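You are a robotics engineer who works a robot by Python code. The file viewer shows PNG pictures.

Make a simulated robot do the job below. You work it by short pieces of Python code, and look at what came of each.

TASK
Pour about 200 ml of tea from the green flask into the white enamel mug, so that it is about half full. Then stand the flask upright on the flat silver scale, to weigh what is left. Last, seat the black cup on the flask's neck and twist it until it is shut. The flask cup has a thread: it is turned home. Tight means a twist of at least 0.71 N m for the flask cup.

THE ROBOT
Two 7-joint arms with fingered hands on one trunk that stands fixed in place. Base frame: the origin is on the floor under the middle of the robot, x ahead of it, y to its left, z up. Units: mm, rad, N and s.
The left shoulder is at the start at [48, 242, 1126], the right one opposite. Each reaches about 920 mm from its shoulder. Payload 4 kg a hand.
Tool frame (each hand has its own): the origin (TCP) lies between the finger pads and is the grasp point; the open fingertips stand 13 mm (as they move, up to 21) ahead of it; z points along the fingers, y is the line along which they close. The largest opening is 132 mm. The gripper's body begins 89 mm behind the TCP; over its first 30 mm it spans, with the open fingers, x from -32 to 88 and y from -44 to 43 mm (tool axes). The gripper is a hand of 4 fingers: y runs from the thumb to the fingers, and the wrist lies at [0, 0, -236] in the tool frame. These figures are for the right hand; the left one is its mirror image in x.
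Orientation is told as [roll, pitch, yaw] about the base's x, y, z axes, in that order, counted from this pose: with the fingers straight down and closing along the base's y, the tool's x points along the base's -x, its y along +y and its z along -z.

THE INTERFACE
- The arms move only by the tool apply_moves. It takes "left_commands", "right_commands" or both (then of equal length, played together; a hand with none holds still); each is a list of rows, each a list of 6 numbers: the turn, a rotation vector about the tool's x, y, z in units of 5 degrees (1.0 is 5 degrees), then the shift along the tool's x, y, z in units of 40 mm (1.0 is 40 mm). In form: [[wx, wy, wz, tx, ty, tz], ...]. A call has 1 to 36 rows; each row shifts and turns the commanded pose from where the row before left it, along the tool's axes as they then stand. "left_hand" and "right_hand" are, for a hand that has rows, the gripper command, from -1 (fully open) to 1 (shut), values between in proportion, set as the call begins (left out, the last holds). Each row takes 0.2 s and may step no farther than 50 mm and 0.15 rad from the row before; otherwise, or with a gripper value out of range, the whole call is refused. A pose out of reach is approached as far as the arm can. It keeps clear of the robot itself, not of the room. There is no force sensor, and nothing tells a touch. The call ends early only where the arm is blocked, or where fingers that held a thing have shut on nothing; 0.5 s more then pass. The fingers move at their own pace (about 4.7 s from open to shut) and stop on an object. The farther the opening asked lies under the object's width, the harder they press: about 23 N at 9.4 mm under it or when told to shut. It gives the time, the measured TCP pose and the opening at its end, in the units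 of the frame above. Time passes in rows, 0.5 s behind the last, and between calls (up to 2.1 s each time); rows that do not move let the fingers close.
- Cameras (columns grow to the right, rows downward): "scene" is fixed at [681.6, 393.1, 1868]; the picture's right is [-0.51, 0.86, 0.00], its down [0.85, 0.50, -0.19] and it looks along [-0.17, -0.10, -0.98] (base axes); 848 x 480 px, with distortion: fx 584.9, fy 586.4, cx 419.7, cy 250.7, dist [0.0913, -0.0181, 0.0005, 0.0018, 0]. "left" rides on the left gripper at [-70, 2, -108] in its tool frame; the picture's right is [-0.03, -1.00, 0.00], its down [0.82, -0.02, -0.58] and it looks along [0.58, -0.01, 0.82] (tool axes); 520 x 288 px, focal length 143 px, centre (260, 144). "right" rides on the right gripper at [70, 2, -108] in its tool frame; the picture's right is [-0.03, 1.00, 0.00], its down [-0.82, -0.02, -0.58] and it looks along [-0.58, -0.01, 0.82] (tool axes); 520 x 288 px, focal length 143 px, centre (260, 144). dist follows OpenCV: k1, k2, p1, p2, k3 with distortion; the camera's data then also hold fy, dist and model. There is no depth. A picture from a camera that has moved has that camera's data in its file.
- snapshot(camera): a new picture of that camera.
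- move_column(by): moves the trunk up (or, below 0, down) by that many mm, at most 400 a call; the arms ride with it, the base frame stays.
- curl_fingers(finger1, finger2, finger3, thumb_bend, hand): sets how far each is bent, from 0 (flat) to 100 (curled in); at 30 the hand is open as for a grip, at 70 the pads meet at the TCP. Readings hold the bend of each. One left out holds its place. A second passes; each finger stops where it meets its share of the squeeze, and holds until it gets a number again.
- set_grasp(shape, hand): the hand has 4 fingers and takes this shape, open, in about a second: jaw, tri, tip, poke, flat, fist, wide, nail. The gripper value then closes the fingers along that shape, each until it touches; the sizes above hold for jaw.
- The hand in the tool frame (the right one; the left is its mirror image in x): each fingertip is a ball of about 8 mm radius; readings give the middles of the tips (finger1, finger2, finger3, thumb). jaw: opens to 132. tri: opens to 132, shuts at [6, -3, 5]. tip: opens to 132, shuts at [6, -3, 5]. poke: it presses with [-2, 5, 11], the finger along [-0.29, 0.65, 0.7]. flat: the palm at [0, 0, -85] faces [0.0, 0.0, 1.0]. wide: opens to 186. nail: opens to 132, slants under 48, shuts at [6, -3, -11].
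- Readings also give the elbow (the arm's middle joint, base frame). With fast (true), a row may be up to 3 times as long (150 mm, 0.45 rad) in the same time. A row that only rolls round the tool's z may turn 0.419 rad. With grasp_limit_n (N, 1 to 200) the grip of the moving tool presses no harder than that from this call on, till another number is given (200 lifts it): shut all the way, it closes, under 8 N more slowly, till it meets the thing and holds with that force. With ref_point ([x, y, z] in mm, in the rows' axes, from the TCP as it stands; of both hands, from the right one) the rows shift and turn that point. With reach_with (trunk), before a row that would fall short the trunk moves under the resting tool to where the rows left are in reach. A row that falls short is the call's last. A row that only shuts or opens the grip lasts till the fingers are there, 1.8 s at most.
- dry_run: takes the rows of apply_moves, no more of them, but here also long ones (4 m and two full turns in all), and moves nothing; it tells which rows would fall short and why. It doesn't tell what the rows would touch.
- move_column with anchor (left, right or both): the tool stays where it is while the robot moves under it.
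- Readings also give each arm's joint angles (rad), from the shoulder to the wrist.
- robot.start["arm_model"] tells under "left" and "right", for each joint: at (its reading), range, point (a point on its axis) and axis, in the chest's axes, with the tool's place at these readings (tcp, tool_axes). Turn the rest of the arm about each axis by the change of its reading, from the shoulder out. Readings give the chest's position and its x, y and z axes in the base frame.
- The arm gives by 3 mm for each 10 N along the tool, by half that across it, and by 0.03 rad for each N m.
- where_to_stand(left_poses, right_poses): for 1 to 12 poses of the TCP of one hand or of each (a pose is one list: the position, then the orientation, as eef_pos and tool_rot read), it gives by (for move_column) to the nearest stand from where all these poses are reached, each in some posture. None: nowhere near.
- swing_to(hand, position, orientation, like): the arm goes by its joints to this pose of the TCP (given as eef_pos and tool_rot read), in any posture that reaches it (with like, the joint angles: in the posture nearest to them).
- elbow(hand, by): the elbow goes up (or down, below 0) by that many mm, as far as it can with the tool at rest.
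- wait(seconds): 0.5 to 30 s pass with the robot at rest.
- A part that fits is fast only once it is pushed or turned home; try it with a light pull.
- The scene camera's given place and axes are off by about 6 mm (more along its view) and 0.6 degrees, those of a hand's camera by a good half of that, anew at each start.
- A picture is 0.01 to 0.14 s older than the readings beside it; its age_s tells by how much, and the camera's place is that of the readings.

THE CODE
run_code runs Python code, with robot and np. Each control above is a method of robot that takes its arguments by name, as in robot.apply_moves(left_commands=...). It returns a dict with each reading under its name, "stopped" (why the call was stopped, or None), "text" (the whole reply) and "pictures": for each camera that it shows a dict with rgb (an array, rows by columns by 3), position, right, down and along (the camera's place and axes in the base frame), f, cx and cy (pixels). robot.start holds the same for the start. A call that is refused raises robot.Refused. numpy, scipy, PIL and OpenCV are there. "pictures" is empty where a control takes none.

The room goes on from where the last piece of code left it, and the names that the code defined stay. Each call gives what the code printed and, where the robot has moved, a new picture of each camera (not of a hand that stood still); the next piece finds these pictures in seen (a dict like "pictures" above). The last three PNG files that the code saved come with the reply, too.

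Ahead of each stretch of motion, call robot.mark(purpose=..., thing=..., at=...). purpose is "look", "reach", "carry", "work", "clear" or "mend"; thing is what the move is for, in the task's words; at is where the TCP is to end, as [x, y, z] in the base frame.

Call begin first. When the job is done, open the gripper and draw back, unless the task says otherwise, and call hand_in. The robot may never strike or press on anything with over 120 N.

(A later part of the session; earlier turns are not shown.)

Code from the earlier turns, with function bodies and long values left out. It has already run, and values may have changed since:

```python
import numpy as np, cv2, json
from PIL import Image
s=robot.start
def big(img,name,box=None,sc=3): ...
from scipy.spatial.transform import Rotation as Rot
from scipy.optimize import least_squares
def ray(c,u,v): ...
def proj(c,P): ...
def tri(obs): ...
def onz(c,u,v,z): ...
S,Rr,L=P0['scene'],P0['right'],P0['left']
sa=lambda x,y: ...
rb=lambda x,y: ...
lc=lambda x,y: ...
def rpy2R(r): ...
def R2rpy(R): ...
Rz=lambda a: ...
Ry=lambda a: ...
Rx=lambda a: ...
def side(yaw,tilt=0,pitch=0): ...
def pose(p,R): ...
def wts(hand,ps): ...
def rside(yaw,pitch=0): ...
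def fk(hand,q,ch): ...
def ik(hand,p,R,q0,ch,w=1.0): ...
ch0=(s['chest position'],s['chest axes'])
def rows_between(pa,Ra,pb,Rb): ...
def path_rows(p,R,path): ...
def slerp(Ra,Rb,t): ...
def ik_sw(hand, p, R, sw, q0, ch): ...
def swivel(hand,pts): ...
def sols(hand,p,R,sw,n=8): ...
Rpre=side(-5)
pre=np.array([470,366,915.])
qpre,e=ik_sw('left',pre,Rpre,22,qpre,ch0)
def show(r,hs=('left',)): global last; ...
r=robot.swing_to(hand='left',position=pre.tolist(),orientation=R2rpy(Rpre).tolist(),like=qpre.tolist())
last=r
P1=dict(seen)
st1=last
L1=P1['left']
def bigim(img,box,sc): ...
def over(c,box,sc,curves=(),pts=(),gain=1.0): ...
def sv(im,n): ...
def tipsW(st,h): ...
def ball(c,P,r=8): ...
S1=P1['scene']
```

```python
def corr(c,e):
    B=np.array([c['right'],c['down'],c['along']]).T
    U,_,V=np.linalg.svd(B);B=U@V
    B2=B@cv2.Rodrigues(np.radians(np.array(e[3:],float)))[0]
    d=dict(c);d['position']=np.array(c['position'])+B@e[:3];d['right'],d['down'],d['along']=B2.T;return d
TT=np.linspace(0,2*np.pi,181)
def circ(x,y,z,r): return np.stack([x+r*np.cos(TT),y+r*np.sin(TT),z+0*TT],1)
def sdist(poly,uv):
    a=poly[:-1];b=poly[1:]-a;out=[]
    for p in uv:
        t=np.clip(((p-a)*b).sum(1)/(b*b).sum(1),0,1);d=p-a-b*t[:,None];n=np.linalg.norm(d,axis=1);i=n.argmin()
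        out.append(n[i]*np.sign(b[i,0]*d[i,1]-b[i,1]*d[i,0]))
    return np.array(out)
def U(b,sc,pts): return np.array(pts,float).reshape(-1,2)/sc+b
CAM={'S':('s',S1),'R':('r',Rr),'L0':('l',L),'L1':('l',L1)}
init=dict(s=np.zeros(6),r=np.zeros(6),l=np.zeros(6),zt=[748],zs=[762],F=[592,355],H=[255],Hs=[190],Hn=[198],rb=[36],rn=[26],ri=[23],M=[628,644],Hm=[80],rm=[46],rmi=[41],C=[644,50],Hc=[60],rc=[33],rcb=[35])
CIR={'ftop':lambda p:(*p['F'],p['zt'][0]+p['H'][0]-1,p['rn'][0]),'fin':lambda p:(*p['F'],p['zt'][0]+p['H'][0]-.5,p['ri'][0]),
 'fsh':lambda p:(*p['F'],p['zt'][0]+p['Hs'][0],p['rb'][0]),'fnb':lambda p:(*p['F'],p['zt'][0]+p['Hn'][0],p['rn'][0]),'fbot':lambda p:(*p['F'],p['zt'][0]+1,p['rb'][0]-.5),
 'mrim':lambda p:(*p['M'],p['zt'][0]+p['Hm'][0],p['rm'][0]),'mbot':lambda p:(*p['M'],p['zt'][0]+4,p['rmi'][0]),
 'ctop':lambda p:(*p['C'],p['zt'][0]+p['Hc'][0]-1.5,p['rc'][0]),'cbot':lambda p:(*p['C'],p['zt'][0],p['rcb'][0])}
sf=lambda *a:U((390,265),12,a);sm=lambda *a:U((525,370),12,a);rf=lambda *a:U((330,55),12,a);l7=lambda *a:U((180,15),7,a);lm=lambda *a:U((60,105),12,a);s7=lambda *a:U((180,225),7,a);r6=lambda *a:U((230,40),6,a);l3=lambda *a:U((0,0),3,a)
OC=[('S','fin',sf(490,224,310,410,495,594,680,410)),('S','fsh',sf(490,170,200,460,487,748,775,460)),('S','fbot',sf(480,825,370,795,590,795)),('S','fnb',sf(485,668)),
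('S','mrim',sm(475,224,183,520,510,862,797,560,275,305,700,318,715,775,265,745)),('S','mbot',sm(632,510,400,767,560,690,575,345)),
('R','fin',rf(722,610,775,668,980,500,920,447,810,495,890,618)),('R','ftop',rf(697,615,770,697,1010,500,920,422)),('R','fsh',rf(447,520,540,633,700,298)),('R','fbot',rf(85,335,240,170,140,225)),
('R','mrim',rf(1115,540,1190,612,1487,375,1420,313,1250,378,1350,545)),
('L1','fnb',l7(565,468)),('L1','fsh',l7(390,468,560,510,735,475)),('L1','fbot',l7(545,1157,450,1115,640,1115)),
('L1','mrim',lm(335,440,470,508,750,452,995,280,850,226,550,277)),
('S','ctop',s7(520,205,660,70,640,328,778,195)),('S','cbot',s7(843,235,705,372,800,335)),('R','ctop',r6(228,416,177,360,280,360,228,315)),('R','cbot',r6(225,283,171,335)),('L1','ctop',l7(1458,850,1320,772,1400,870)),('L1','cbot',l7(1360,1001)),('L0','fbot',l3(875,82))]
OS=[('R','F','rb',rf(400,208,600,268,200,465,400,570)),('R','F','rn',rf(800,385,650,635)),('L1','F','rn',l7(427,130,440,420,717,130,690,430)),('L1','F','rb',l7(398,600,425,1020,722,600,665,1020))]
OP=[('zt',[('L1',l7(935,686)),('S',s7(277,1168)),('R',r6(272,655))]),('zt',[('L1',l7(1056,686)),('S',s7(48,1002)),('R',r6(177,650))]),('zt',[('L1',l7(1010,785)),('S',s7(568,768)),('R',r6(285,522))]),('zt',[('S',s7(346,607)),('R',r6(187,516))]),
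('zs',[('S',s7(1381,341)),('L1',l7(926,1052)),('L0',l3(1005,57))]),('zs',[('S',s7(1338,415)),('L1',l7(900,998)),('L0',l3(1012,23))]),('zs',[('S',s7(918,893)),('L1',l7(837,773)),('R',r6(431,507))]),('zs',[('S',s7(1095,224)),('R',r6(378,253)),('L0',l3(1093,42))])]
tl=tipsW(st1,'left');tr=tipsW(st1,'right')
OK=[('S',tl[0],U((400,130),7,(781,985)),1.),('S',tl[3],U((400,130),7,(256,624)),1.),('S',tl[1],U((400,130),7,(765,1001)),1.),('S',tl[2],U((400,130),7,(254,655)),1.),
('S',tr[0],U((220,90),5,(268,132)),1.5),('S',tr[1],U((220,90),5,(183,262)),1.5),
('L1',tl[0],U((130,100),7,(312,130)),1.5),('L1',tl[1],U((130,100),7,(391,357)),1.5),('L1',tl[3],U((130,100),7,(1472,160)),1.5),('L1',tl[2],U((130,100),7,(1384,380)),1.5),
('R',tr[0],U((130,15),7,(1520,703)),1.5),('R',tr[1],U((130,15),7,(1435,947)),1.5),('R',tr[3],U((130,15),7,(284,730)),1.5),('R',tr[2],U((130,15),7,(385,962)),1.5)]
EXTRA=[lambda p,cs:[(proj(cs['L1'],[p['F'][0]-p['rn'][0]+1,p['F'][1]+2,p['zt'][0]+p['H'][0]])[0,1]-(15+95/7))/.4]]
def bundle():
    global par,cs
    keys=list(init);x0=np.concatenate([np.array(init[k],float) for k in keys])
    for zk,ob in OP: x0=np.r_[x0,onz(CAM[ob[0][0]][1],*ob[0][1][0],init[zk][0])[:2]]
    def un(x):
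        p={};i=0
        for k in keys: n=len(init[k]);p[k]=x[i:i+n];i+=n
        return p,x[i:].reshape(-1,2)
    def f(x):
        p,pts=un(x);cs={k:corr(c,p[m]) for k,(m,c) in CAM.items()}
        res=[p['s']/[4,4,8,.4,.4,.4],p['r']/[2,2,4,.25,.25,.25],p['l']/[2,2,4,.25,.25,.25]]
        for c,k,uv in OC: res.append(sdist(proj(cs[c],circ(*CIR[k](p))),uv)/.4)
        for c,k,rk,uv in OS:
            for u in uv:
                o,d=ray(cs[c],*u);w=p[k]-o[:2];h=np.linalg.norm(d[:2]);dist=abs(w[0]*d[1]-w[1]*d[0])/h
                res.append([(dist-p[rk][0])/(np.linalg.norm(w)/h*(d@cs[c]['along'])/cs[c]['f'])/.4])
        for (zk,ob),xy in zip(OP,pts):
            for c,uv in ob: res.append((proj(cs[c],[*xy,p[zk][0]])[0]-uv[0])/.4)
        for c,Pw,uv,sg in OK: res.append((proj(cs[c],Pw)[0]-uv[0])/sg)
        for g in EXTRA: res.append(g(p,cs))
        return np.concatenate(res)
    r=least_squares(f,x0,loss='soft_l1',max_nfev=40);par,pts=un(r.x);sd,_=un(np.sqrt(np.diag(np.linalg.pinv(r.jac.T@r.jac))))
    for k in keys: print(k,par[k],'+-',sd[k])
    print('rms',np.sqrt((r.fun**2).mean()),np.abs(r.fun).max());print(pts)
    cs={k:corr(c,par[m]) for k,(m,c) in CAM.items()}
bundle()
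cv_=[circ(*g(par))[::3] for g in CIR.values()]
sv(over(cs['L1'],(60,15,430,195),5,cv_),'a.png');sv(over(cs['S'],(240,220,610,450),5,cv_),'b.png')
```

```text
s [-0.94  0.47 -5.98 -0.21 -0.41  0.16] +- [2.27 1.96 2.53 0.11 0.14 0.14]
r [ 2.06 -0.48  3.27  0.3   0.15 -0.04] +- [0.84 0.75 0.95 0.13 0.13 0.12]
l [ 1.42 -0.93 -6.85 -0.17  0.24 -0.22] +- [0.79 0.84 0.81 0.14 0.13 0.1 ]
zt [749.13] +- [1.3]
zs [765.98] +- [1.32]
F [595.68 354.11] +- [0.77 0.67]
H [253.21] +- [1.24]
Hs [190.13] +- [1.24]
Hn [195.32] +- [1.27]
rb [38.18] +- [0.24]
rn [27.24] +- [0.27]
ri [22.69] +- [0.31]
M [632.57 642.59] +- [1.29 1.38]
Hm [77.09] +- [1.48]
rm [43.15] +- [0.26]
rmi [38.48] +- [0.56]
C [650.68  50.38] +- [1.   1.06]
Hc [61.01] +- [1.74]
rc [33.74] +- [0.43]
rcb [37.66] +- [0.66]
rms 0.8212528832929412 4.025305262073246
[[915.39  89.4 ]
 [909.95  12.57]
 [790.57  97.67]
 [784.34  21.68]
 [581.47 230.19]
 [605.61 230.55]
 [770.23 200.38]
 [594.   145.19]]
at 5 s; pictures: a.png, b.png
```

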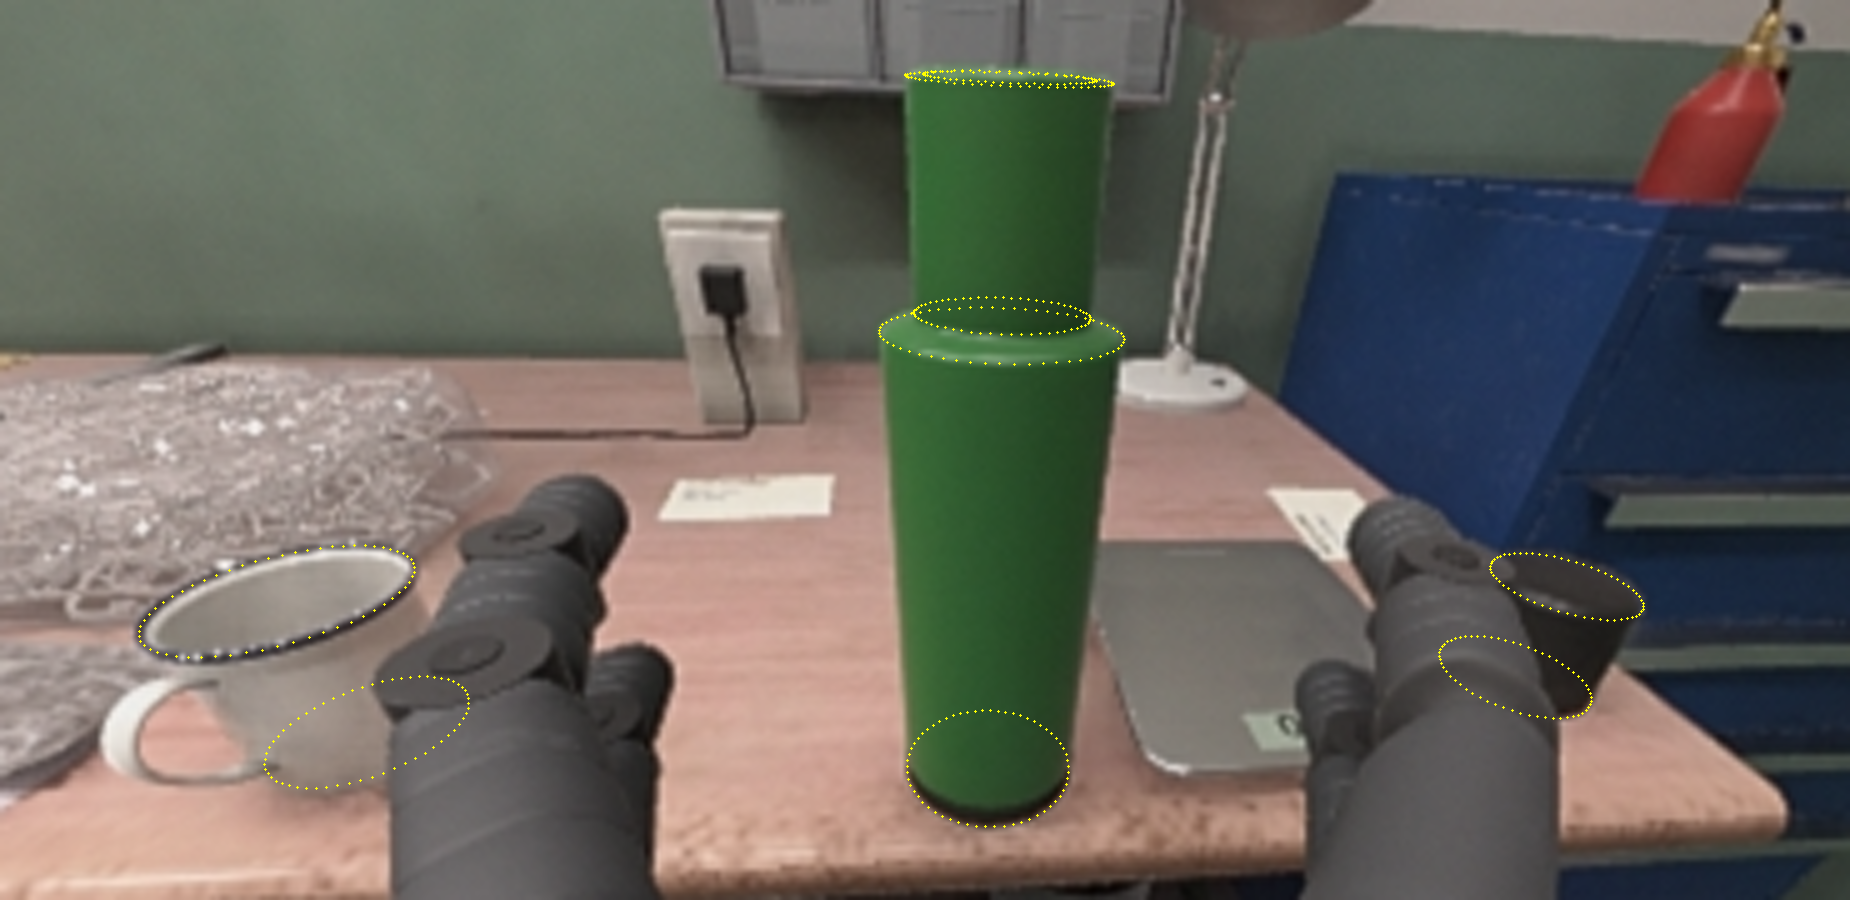

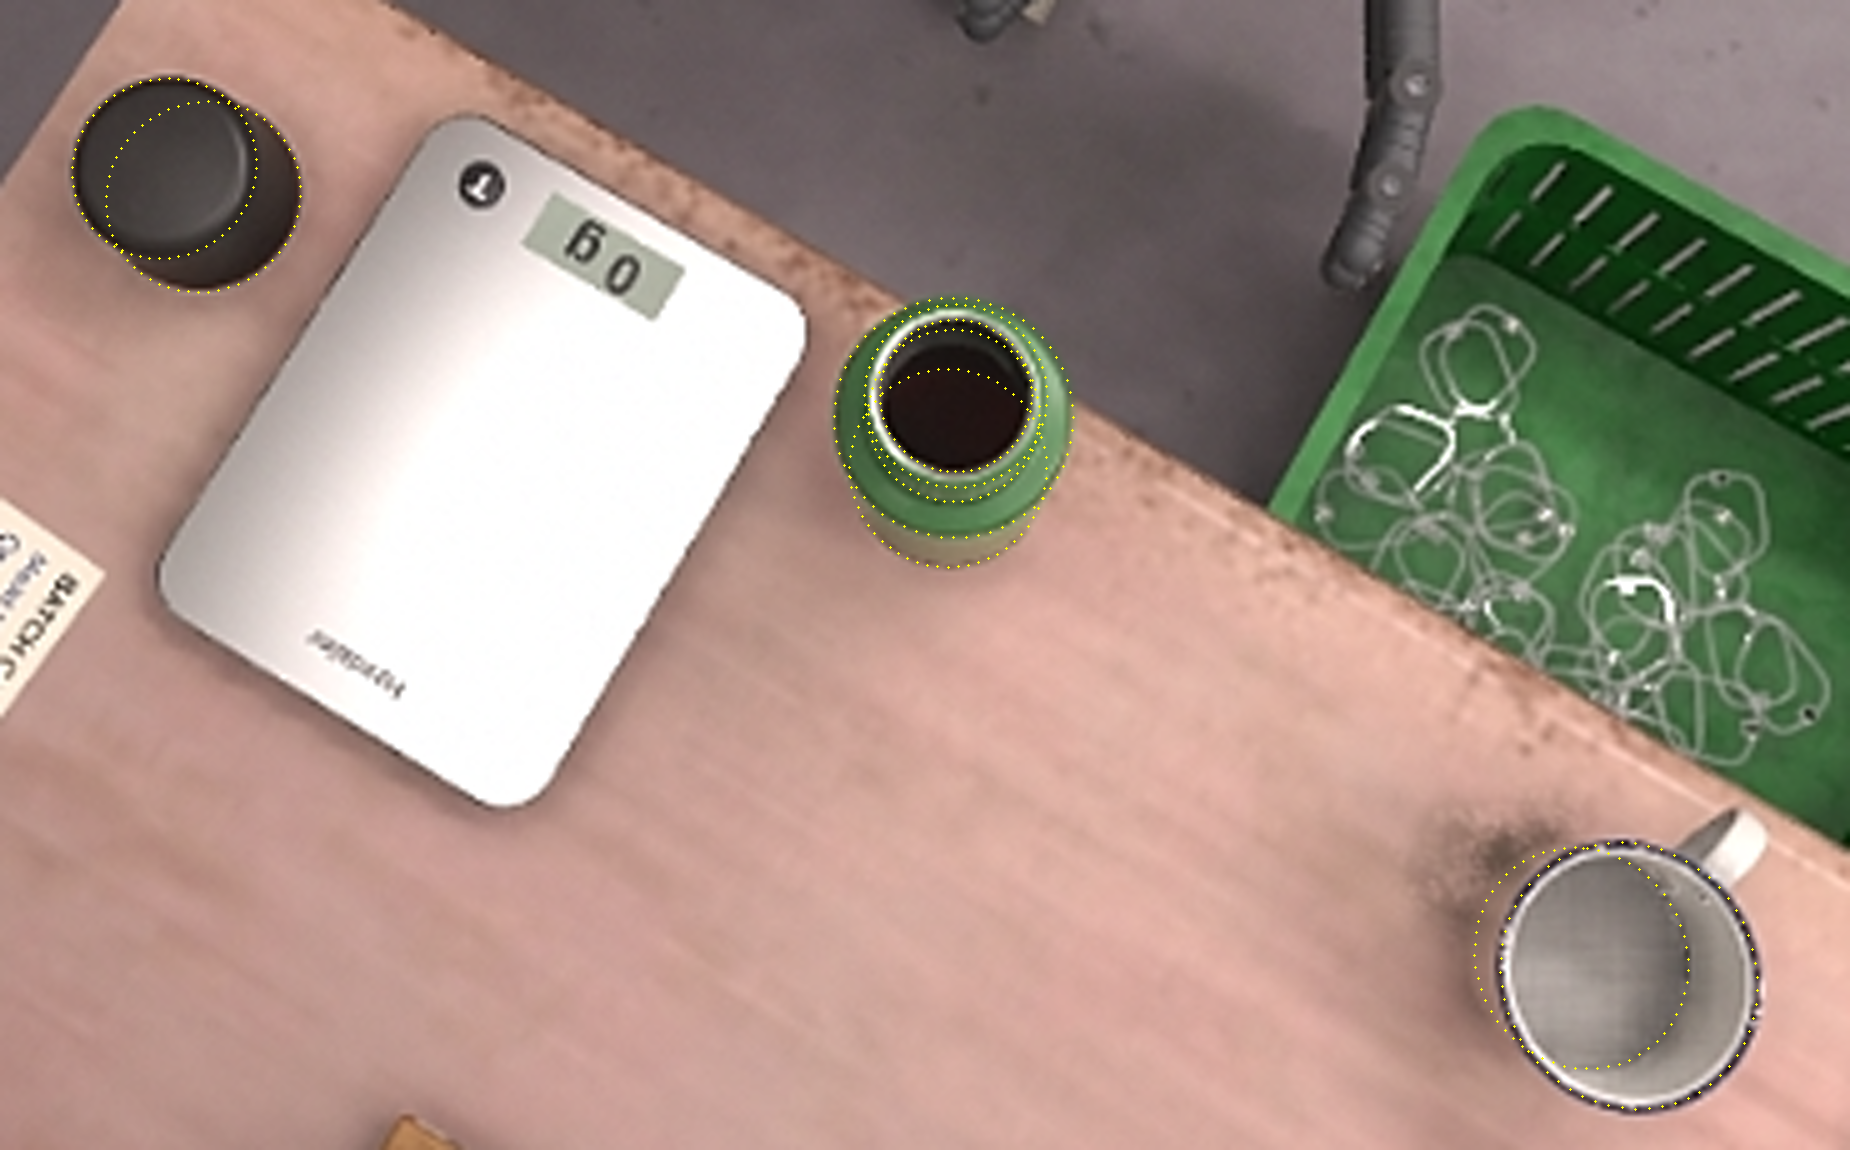

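```python
from math import comb
CMD={'left':(pre.copy(),Rpre.copy()),'right':(np.array(last['right_eef_pos']),rpy2R(last['right_tool_rot']))}
def meas(h,st=None):
    st=st or last;return np.array(st[h+'_eef_pos']),rpy2R(st[h+'_tool_rot'])
def bez(ps,t):
    n=len(ps)-1;return sum(comb(n,i)*t**i*(1-t)**(n-i)*np.array(p,float) for i,p in enumerate(ps))
def sample(fn,v=30,w=0.1,n=None,ramp=3,ease=(1,1)):
    ts=np.linspace(0,1,201);ps=[fn(t) for t in ts]
    d=np.array([max(np.linalg.norm(b[0]-a[0])/v,Rot.from_matrix(a[1].T@b[1]).magnitude()/w,1e-9) for a,b in zip(ps[:-1],ps[1:])]);c=np.r_[0,np.cumsum(d)]
    prof=lambda n:np.array([min(1,(i+1)/(ramp+1) if ease[0] else 1,(n-i)/(ramp+1) if ease[1] else 1) for i in range(n)])
    if n is None:
        n=1
        while prof(n).sum()<c[-1]: n+=1
    u=np.cumsum(prof(n));u=u/u[-1]*c[-1]
    return [fn(t) for t in np.interp(u,c,ts)]
def curve(h,pts,Rb=None,start=None):
    p,R=start or CMD[h];Rb=R if Rb is None else Rb
    return lambda t:(bez([p]+list(pts),t),slerp(R,Rb,t))
def go(left=None,right=None,dry=False,quiet=False,**kw):
    a={}
    for h,path in(('left',left),('right',right)):
        if path is not None: a[h+'_commands']=path_rows(*CMD[h],path)
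    if dry: r=robot.dry_run(**a);print(r['text']);return r
    r=robot.apply_moves(**a,**kw);hs=[]
    for h,path in(('left',left),('right',right)):
        if path is not None: CMD[h]=(np.array(path[-1][0],float),path[-1][1]);hs.append(h)
    show(r,hs)
    for h in hs:
        p,R=meas(h);print('  err',p-CMD[h][0],np.degrees(Rot.from_matrix(R@CMD[h][1].T).as_rotvec()))
    ex=[l for l in r['text'].split('\n') if not l.startswith(('left_','right_','t:','chest','trunk travel'))]
    if ex: print(ex)
    return r
F=par['F'].copy()
pg=np.r_[F,853]+Rpre[:,2]*12
path=sample(curve('left',[pg-Rpre[:,2]*90,pg]),v=22);print(len(path))
r=go(left=path,left_hand=-0.6)
```

```text
11
t 7.8 stopped None
left [608.2, 353.8, 854.5] [-0.518, -1.57, 0.432] w 104.6 q [0.136, 0.935, -0.433, 1.918, 2.227, 0.456, 0.208] el [81.5, 518.1, 906.4] 
  tips [[-17.3, 58.8, 5.7], [17.9, 60.8, 5.9], [18.0, -59.8, 5.9], [-18.4, -60.3, 4.8]] [38.0, 38.0, 38.0, 39.0]
  err [0.56 0.73 1.5 ] [-0.02  0.04  0.07]
["left joints allow a turn about the tool's z of: [3.665, -3.665]"]
at 8 s; pictures: scene, left
```

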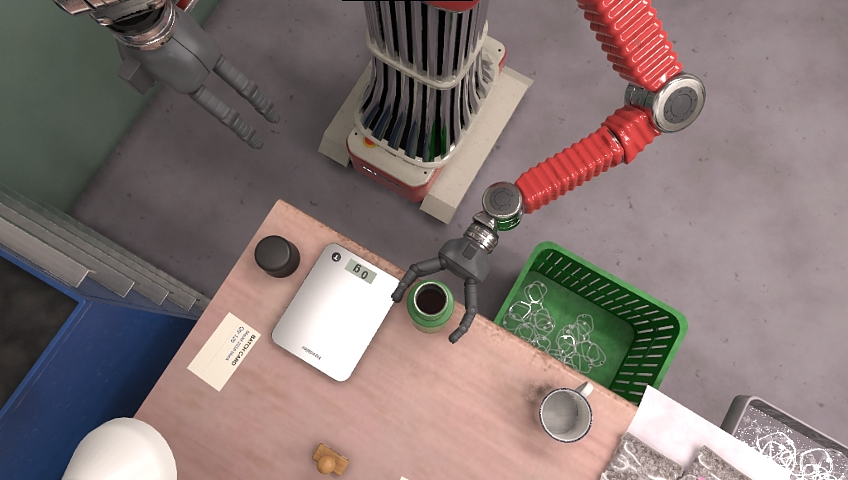

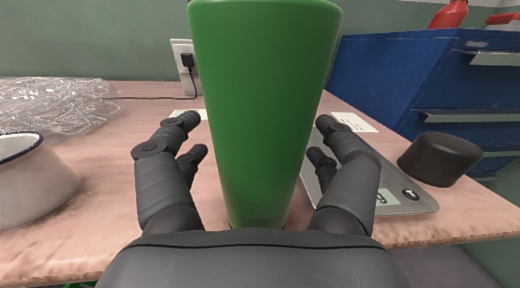

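```python
P2=dict(seen);st2=last
L2=corr(P2['left'],par['l']);S2=corr(P2['scene'],par['s'])
sv(over(L2,(0,0,520,288),3.5,cv_+[ball(L2,p) for p in tipsW(st2,'left')]),'a.png')
sv(over(S2,(380,225,510,355),9,[circ(*F,872,38)[::3]]+[ball(S2,p) for p in tipsW(st2,'left')]),'b.png')
sv(np.hstack([over(L2,(0,120,100,240),8),over(L2,(385,100,495,220),8)]),'c.png')
```

```text
at 8 s; pictures: a.png, b.png, c.png
```

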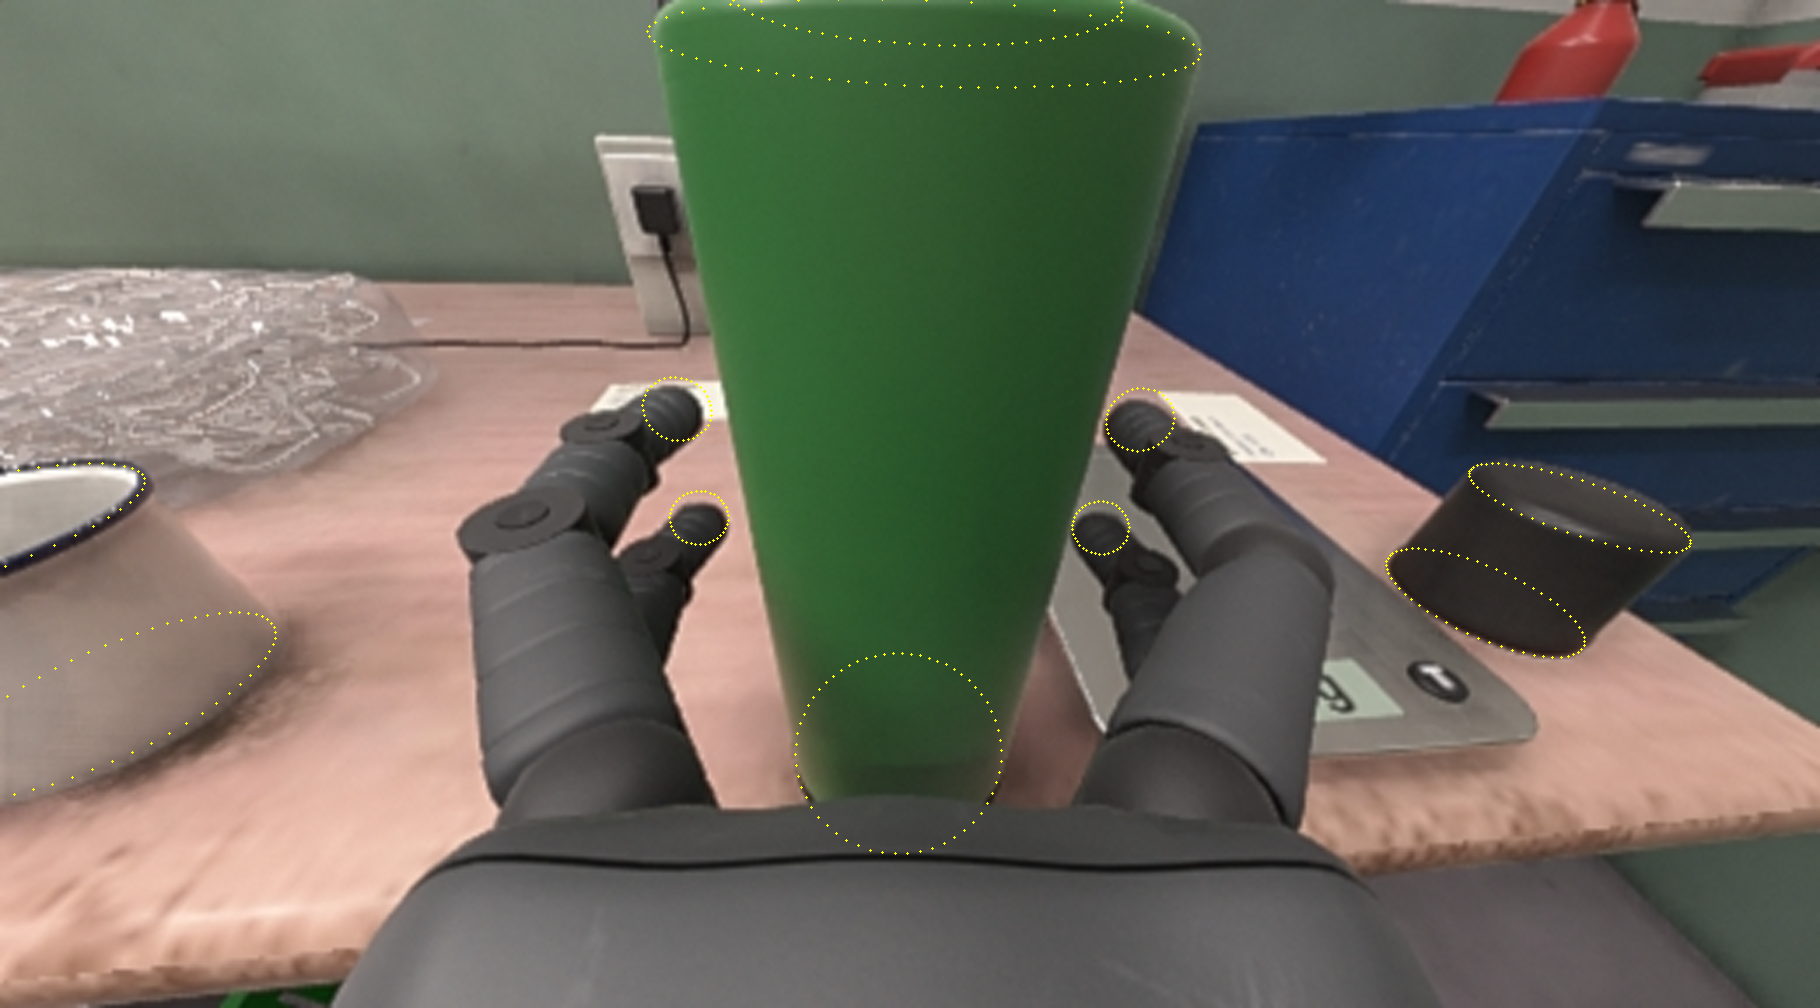

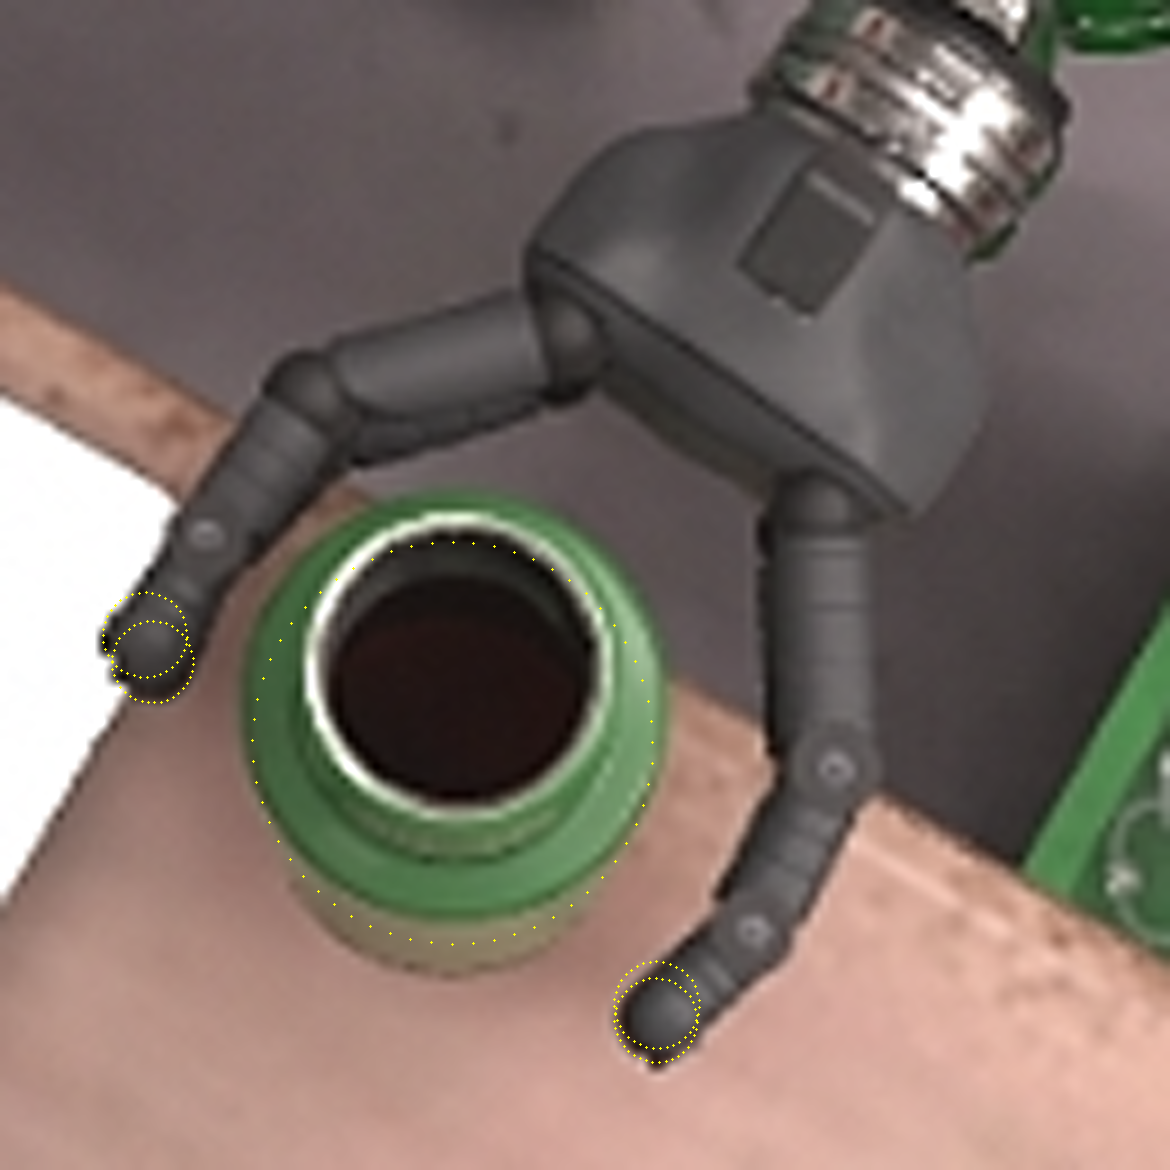

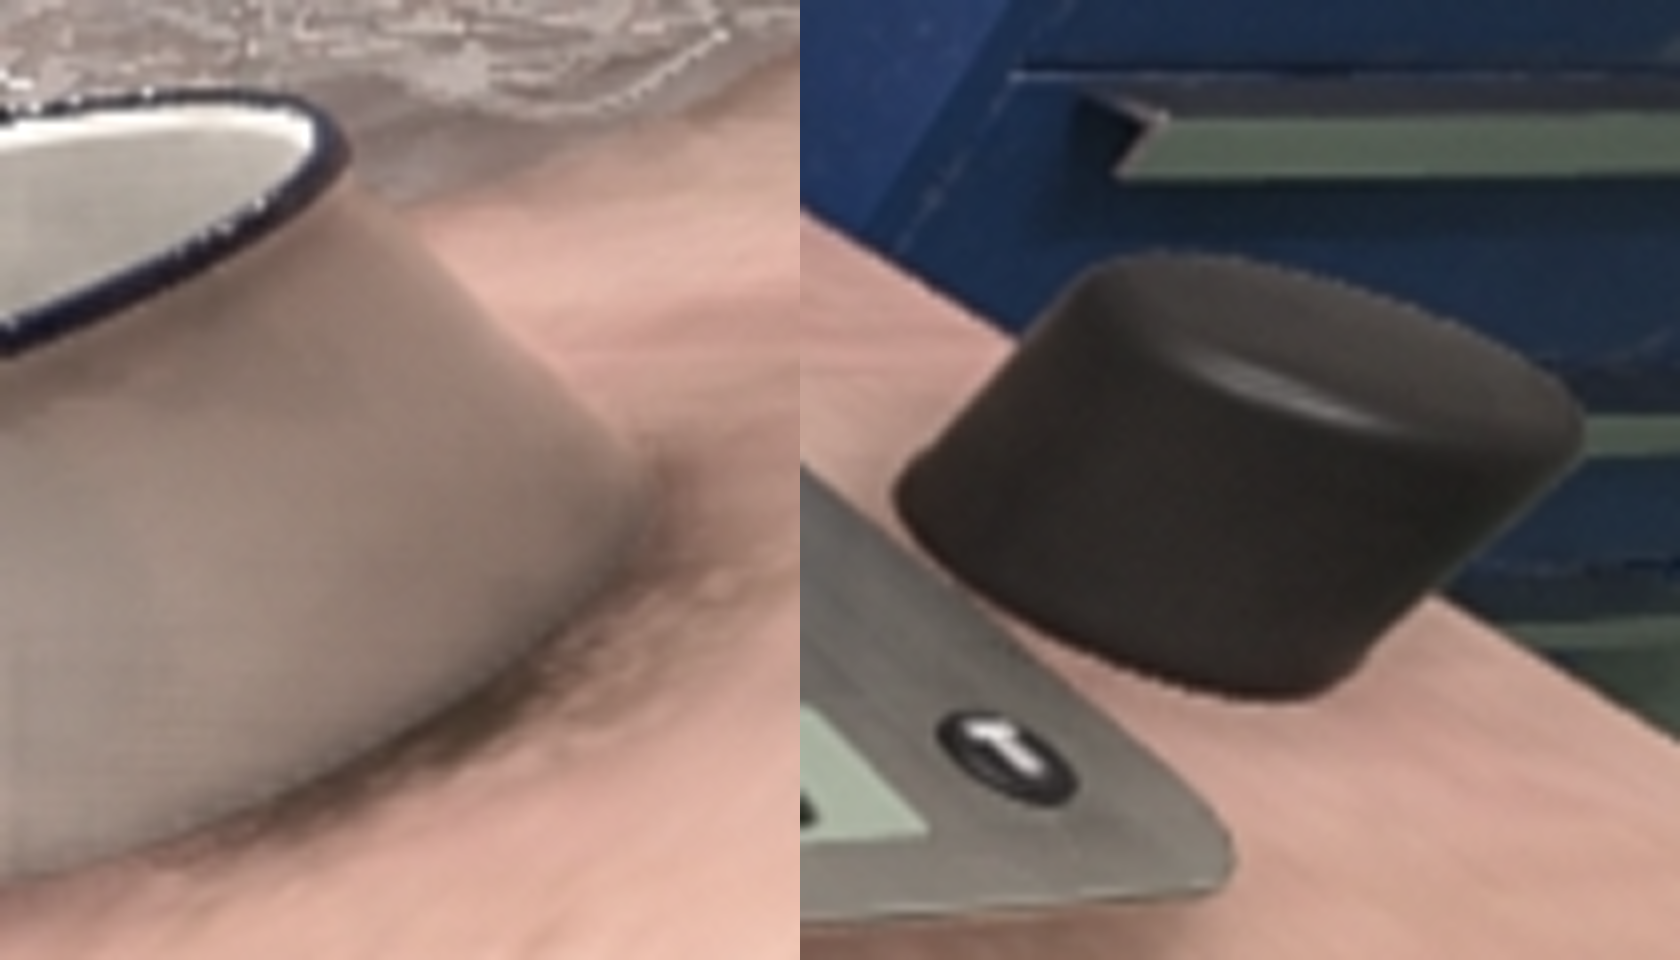

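```python
pg=np.r_[F,852]+Rpre[:,2]*36-[0.5,0.7,0]
robot.mark(purpose='reach',thing='green flask',at=pg.tolist())
path=sample(curve('left',[pg]),n=3,ease=(0,1))
path+=[path[-1]]*7
r=go(left=path,left_hand=1)
```

```text
t 10.2 stopped None
left [630.5, 351.2, 851.1] [-0.254, -1.566, 0.169] w 45.1 q [0.22, 0.897, -0.475, 1.85, 2.25, 0.431, 0.178] el [102.7, 507.6, 898.7] 
  tips [[-17.4, 27.7, 4.4], [17.9, 28.3, 5.3], [18.1, -27.7, 5.4], [-17.7, -33.2, 5.0]] [58.0, 58.0, 58.0, 55.0]
  err [-0.54  0.92 -0.9 ] [-0.05  0.27  0.13]
["left joints allow a turn about the tool's z of: [3.665, -3.665]"]
at 10 s; pictures: scene, left
```

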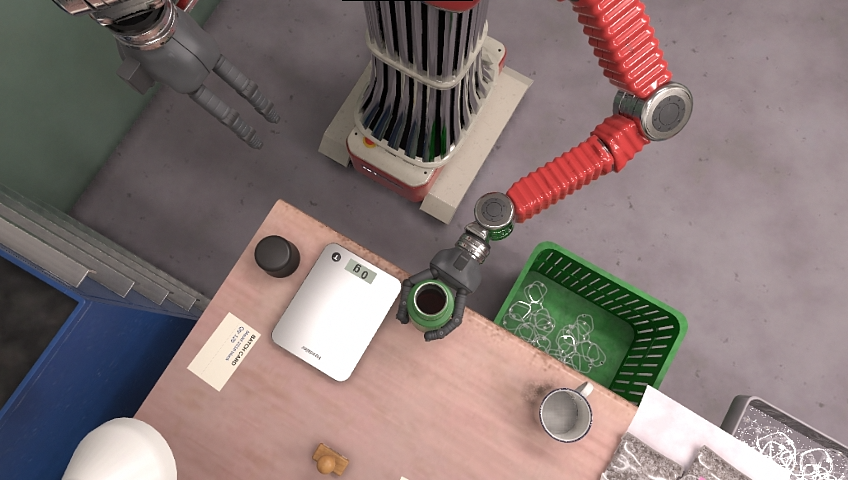

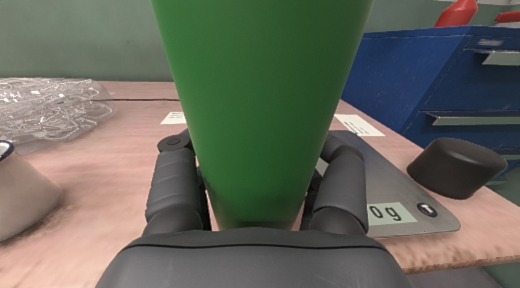

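```python
P3=dict(seen)
r=robot.snapshot(camera='scene');print(r.keys());print(r['text'])
L3=corr(P3['left'],par['l']);S3=corr(P3['scene'],par['s'])
sv(over(S3,(380,235,500,355),9,cv_+[ball(S3,p) for p in tipsW(last,'left')]),'b.png')
sv(over(L3,(0,0,520,288),3,cv_+[circ(*F,z,38.2)[::2] for z in(800,850,900)]),'a.png')
def held(th,rb=33.7,rn=22.7,H=253,Hs=188,b=8):
    zs=np.arange(b+.25,H,.5);r=np.interp(zs,[0,Hs,Hs+6,H],[rb,rb,rn,rn])
    x0=rn-(H-zs)/np.tan(np.radians(th));u=np.clip(x0/r,-1,1)
    return (r*r*(np.arccos(u)-u*np.sqrt(1-u*u))).sum()*.5/1000
for th in (1,30,40,50,55,60,65,70,72,74,76,78,80,82,84,86,88,90): print(th,round(held(th)),round(held(th,rb=31)),round(held(th,rb=36)))
ims=[robot.snapshot(camera='scene')['pictures']['scene']['rgb'].astype(float) for i in range(4)]
print(np.abs(ims[0]-ims[1]).mean())
c=dict(S3);c['rgb']=np.mean(ims,0).astype(np.float32)
sv(over(c,(405,275,457,327),16,gain=5),'c.png')
```

```text
dict_keys(['stopped', 'text', 'taken', 'pictures'])
taken
1 752 652 844
30 732 631 824
40 722 622 814
50 709 609 801
55 697 598 787
60 678 582 765
65 648 557 732
70 603 518 680
72 578 497 650
74 545 470 614
76 504 435 566
78 449 388 504
80 385 331 435
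82 318 269 363
84 251 207 291
86 185 147 220
88 123 91 154
90 69 44 94
0.8460790094339623
at 10 s; pictures: b.png, a.png, c.png
```

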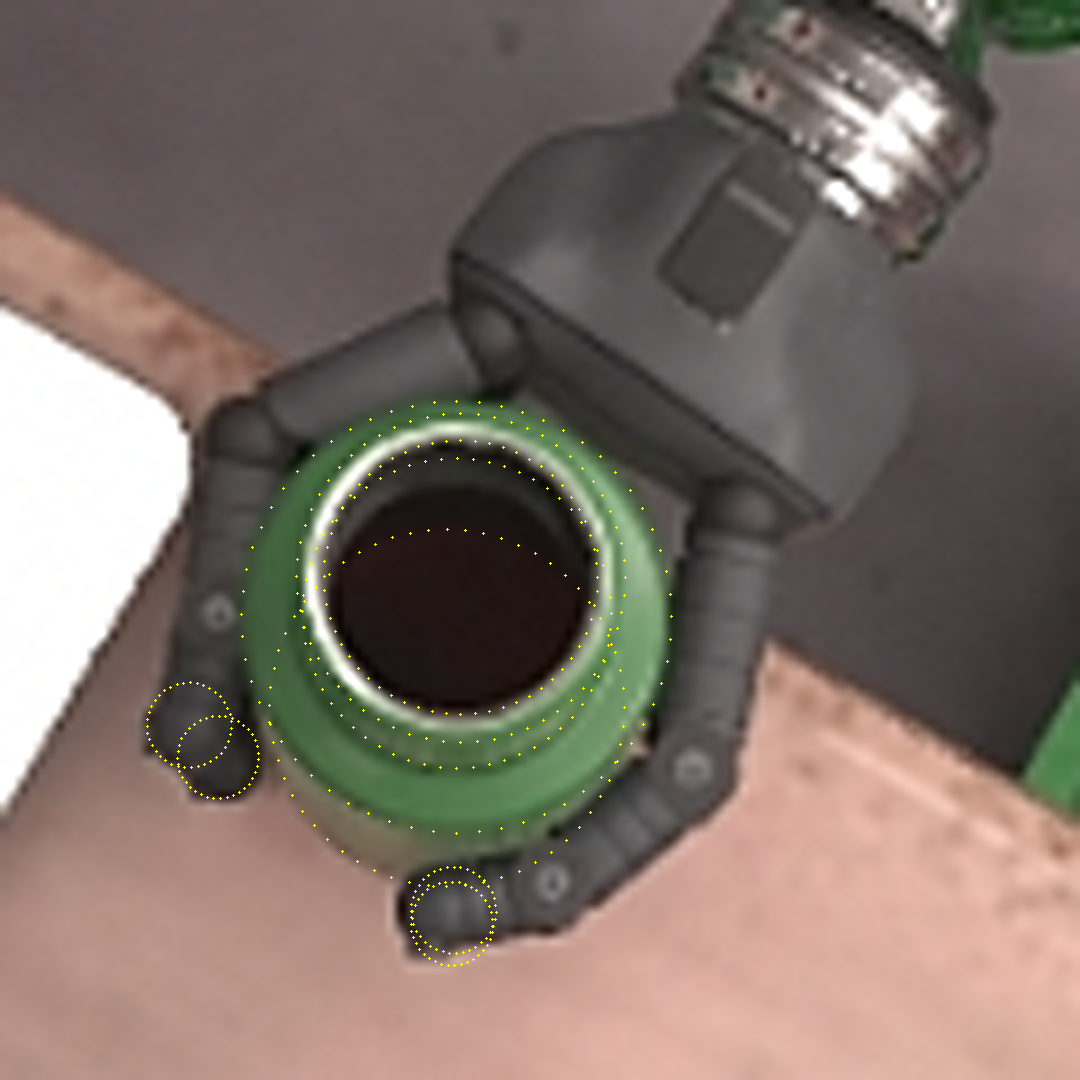

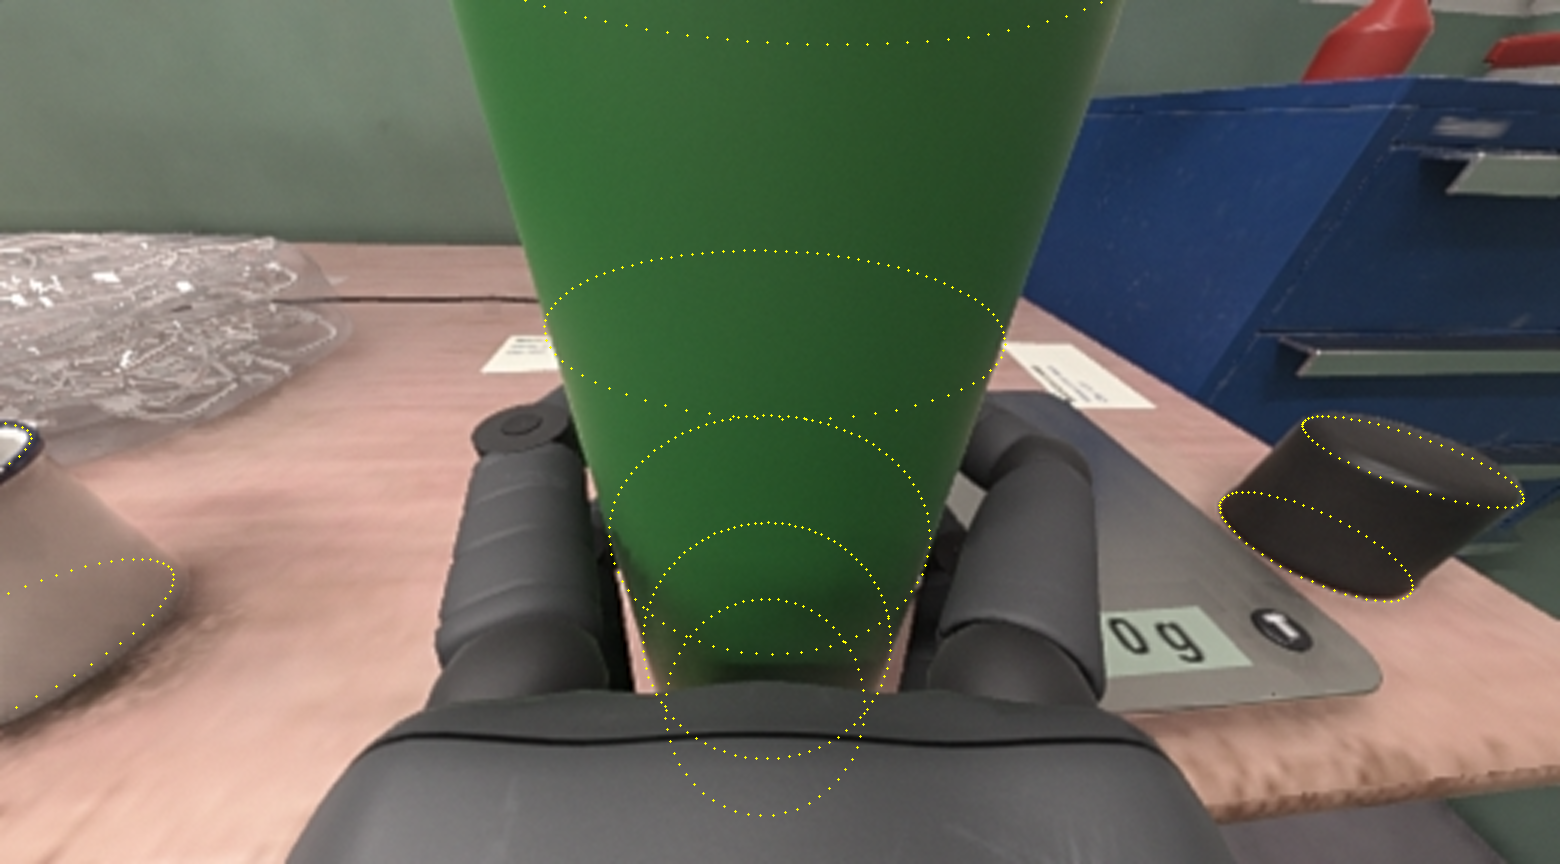

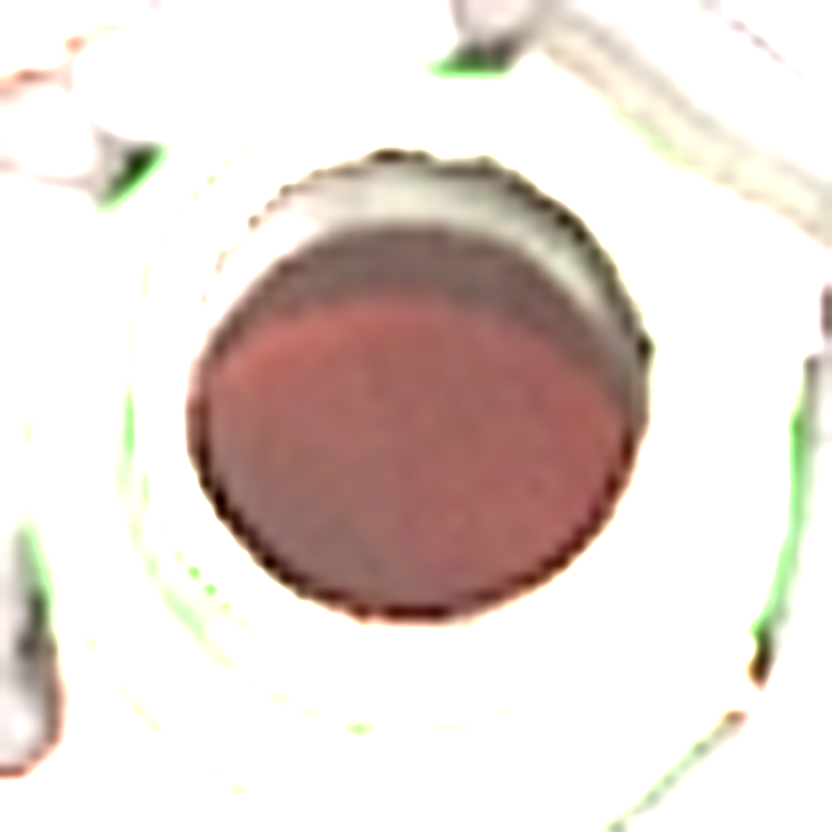

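```python
pG,RG=meas('left');ZT=749.3
base_t=RG.T@(np.r_[F,ZT]-pG);ax_t=RG.T@np.array([0,0,1.])
lip_t=base_t+ax_t*253+np.array([0,27,0]);print(base_t,ax_t,lip_t)
M=par['M'].copy();YAW=-5;dirp=Rz(YAW)@[0,1,0]
def lipz(th):
    a=np.radians(th);z1=ZT+14+253*np.cos(a)+11*np.sin(a);z2=836+30/np.tan(a)
    return max(z1,z2,841)
OFF=np.zeros(3)
def pourpose(th):
    R=side(YAW,th);lip=np.r_[M,lipz(th)]-dirp*14+OFF
    return lip-R@lip_t,R
p0=CMD['left'][0];p1,R1=pourpose(55);print(p0,p1)
def fn(t):
    u=np.clip((t-0.15)/0.85,0,1);u=u*u*(2-u)
    return bez([p0,p0+[0,0,55],p1+[-12,-45,25],p1],t),side(YAW,55*u)
path=sample(fn,v=12,w=0.065,ramp=4);print(len(path))
for p,R in path[::2]:
    b=p+R@base_t;a=R@ax_t;print(p,round(b[2]-38*np.hypot(a[0],a[1])-ZT,1),p+R@lip_t)
r=go(left=path+[pourpose(t) for t in(65,75,85,92)],dry=True)
if r['text'].startswith('every'):
    robot.mark(purpose='carry',thing='green flask',at=p1.tolist())
    r=go(left=path)
```

```text
[101.96   0.07 -34.47] [-1. -0. -0.] [-151.04   26.76  -35.64]
[631.04 350.28 852.  ] [654.74 486.99 852.72]
22
[631.05 350.33 854.29] 2.8 [ 597.88  380.1  1005.33]
[631.35 352.64 865.46] 14.0 [ 598.18  382.41 1016.5 ]
[633.27 366.84 879.54] 27.1 [ 600.52  401.4  1029.65]
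[636.17 387.05 883.25] 27.4 [ 604.97  439.39 1028.46]
[638.77 404.19 882.03] 24.3 [ 609.11  474.06 1020.01]
[641.33 420.1  878.95] 21.0 [ 613.11  506.49 1007.55]
[643.93 435.37 874.7 ] 18.1 [617.04 536.99 991.96]
[646.66 450.27 869.55] 16.1 [620.97 565.6  973.65]
[649.59 464.97 863.56] 14.8 [624.95 592.28 952.91]
[652.52 478.15 857.38] 14.1 [628.68 614.61 932.26]
[654.35 485.51 853.53] 13.8 [630.89 626.35 919.96]
every row is in reach
left fingertips at the last pose, as now bent (base frame): [[660.0, 493.0, 849.0], [657.0, 457.0, 849.0], [658.0, 459.0, 899.0], [661.0, 495.0, 906.0]]
t 15.7 stopped None
left [656.2, 486.5, 853.2] [-1.571, -0.61, 1.481] w 36.2 q [0.164, 0.803, -0.07, 1.546, 2.597, -0.059, 0.737] el [90.6, 496.3, 880.4] 
  tips [[-18.1, 14.3, 0.8], [18.4, 14.4, 0.1], [18.5, -16.1, 1.2], [-17.2, -22.8, 3.1]] [68.0, 67.0, 67.0, 57.0]
  err [ 1.46 -0.49  0.48] [-0.05 -0.01 -0.15]
["left joints allow a turn about the tool's z of: [4.363, -2.443]"]
at 16 s; pictures: scene, left
```

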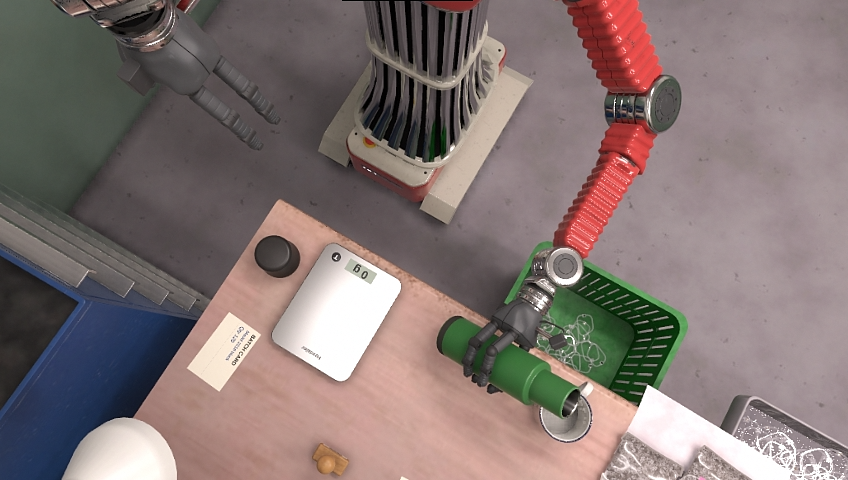

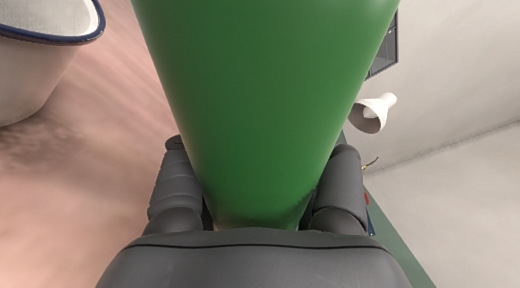

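```python
def snap(cam,n=3):
    ps=[robot.snapshot(camera=cam)['pictures'][cam] for i in range(n)]
    c=corr(ps[-1],par[cam[0]]);c['rgb']=np.mean([p['rgb'] for p in ps],0).astype(np.float32);c['raw']=ps[-1];return c
def circ3(c,a,r,n=60):
    e=np.cross(a,[1,0,0.]);e/=np.linalg.norm(e);g=np.cross(a,e);t=np.linspace(0,2*np.pi,n+1)
    return c+r*(np.outer(np.cos(t),e)+np.outer(np.sin(t),g))
def flaskcurves(extra=()):
    p,R=meas('left');b=p+R@base_t;a=R@ax_t
    return [circ3(b+a*h,a,r) for h,r in((1,37.7),(190,38.2),(195.3,27.2),(252,27.2),(252.5,22.7))+tuple(extra)]
mugc=[circ(*CIR['mrim'](par))[::3],circ(*CIR['mbot'](par))[::3]]
S4=snap('scene');L4=snap('left');st4=last
sv(over(S4,(425,300,605,450),9,flaskcurves()+mugc),'a.png')
sv(over(L4,(0,0,520,288),3,flaskcurves(((100,38.2),(150,38.2)))+mugc),'b.png')
sv(over(S4,(530,378,602,450),14,gain=1.3),'c.png')
```

```text
at 16 s; pictures: a.png, b.png, c.png
```

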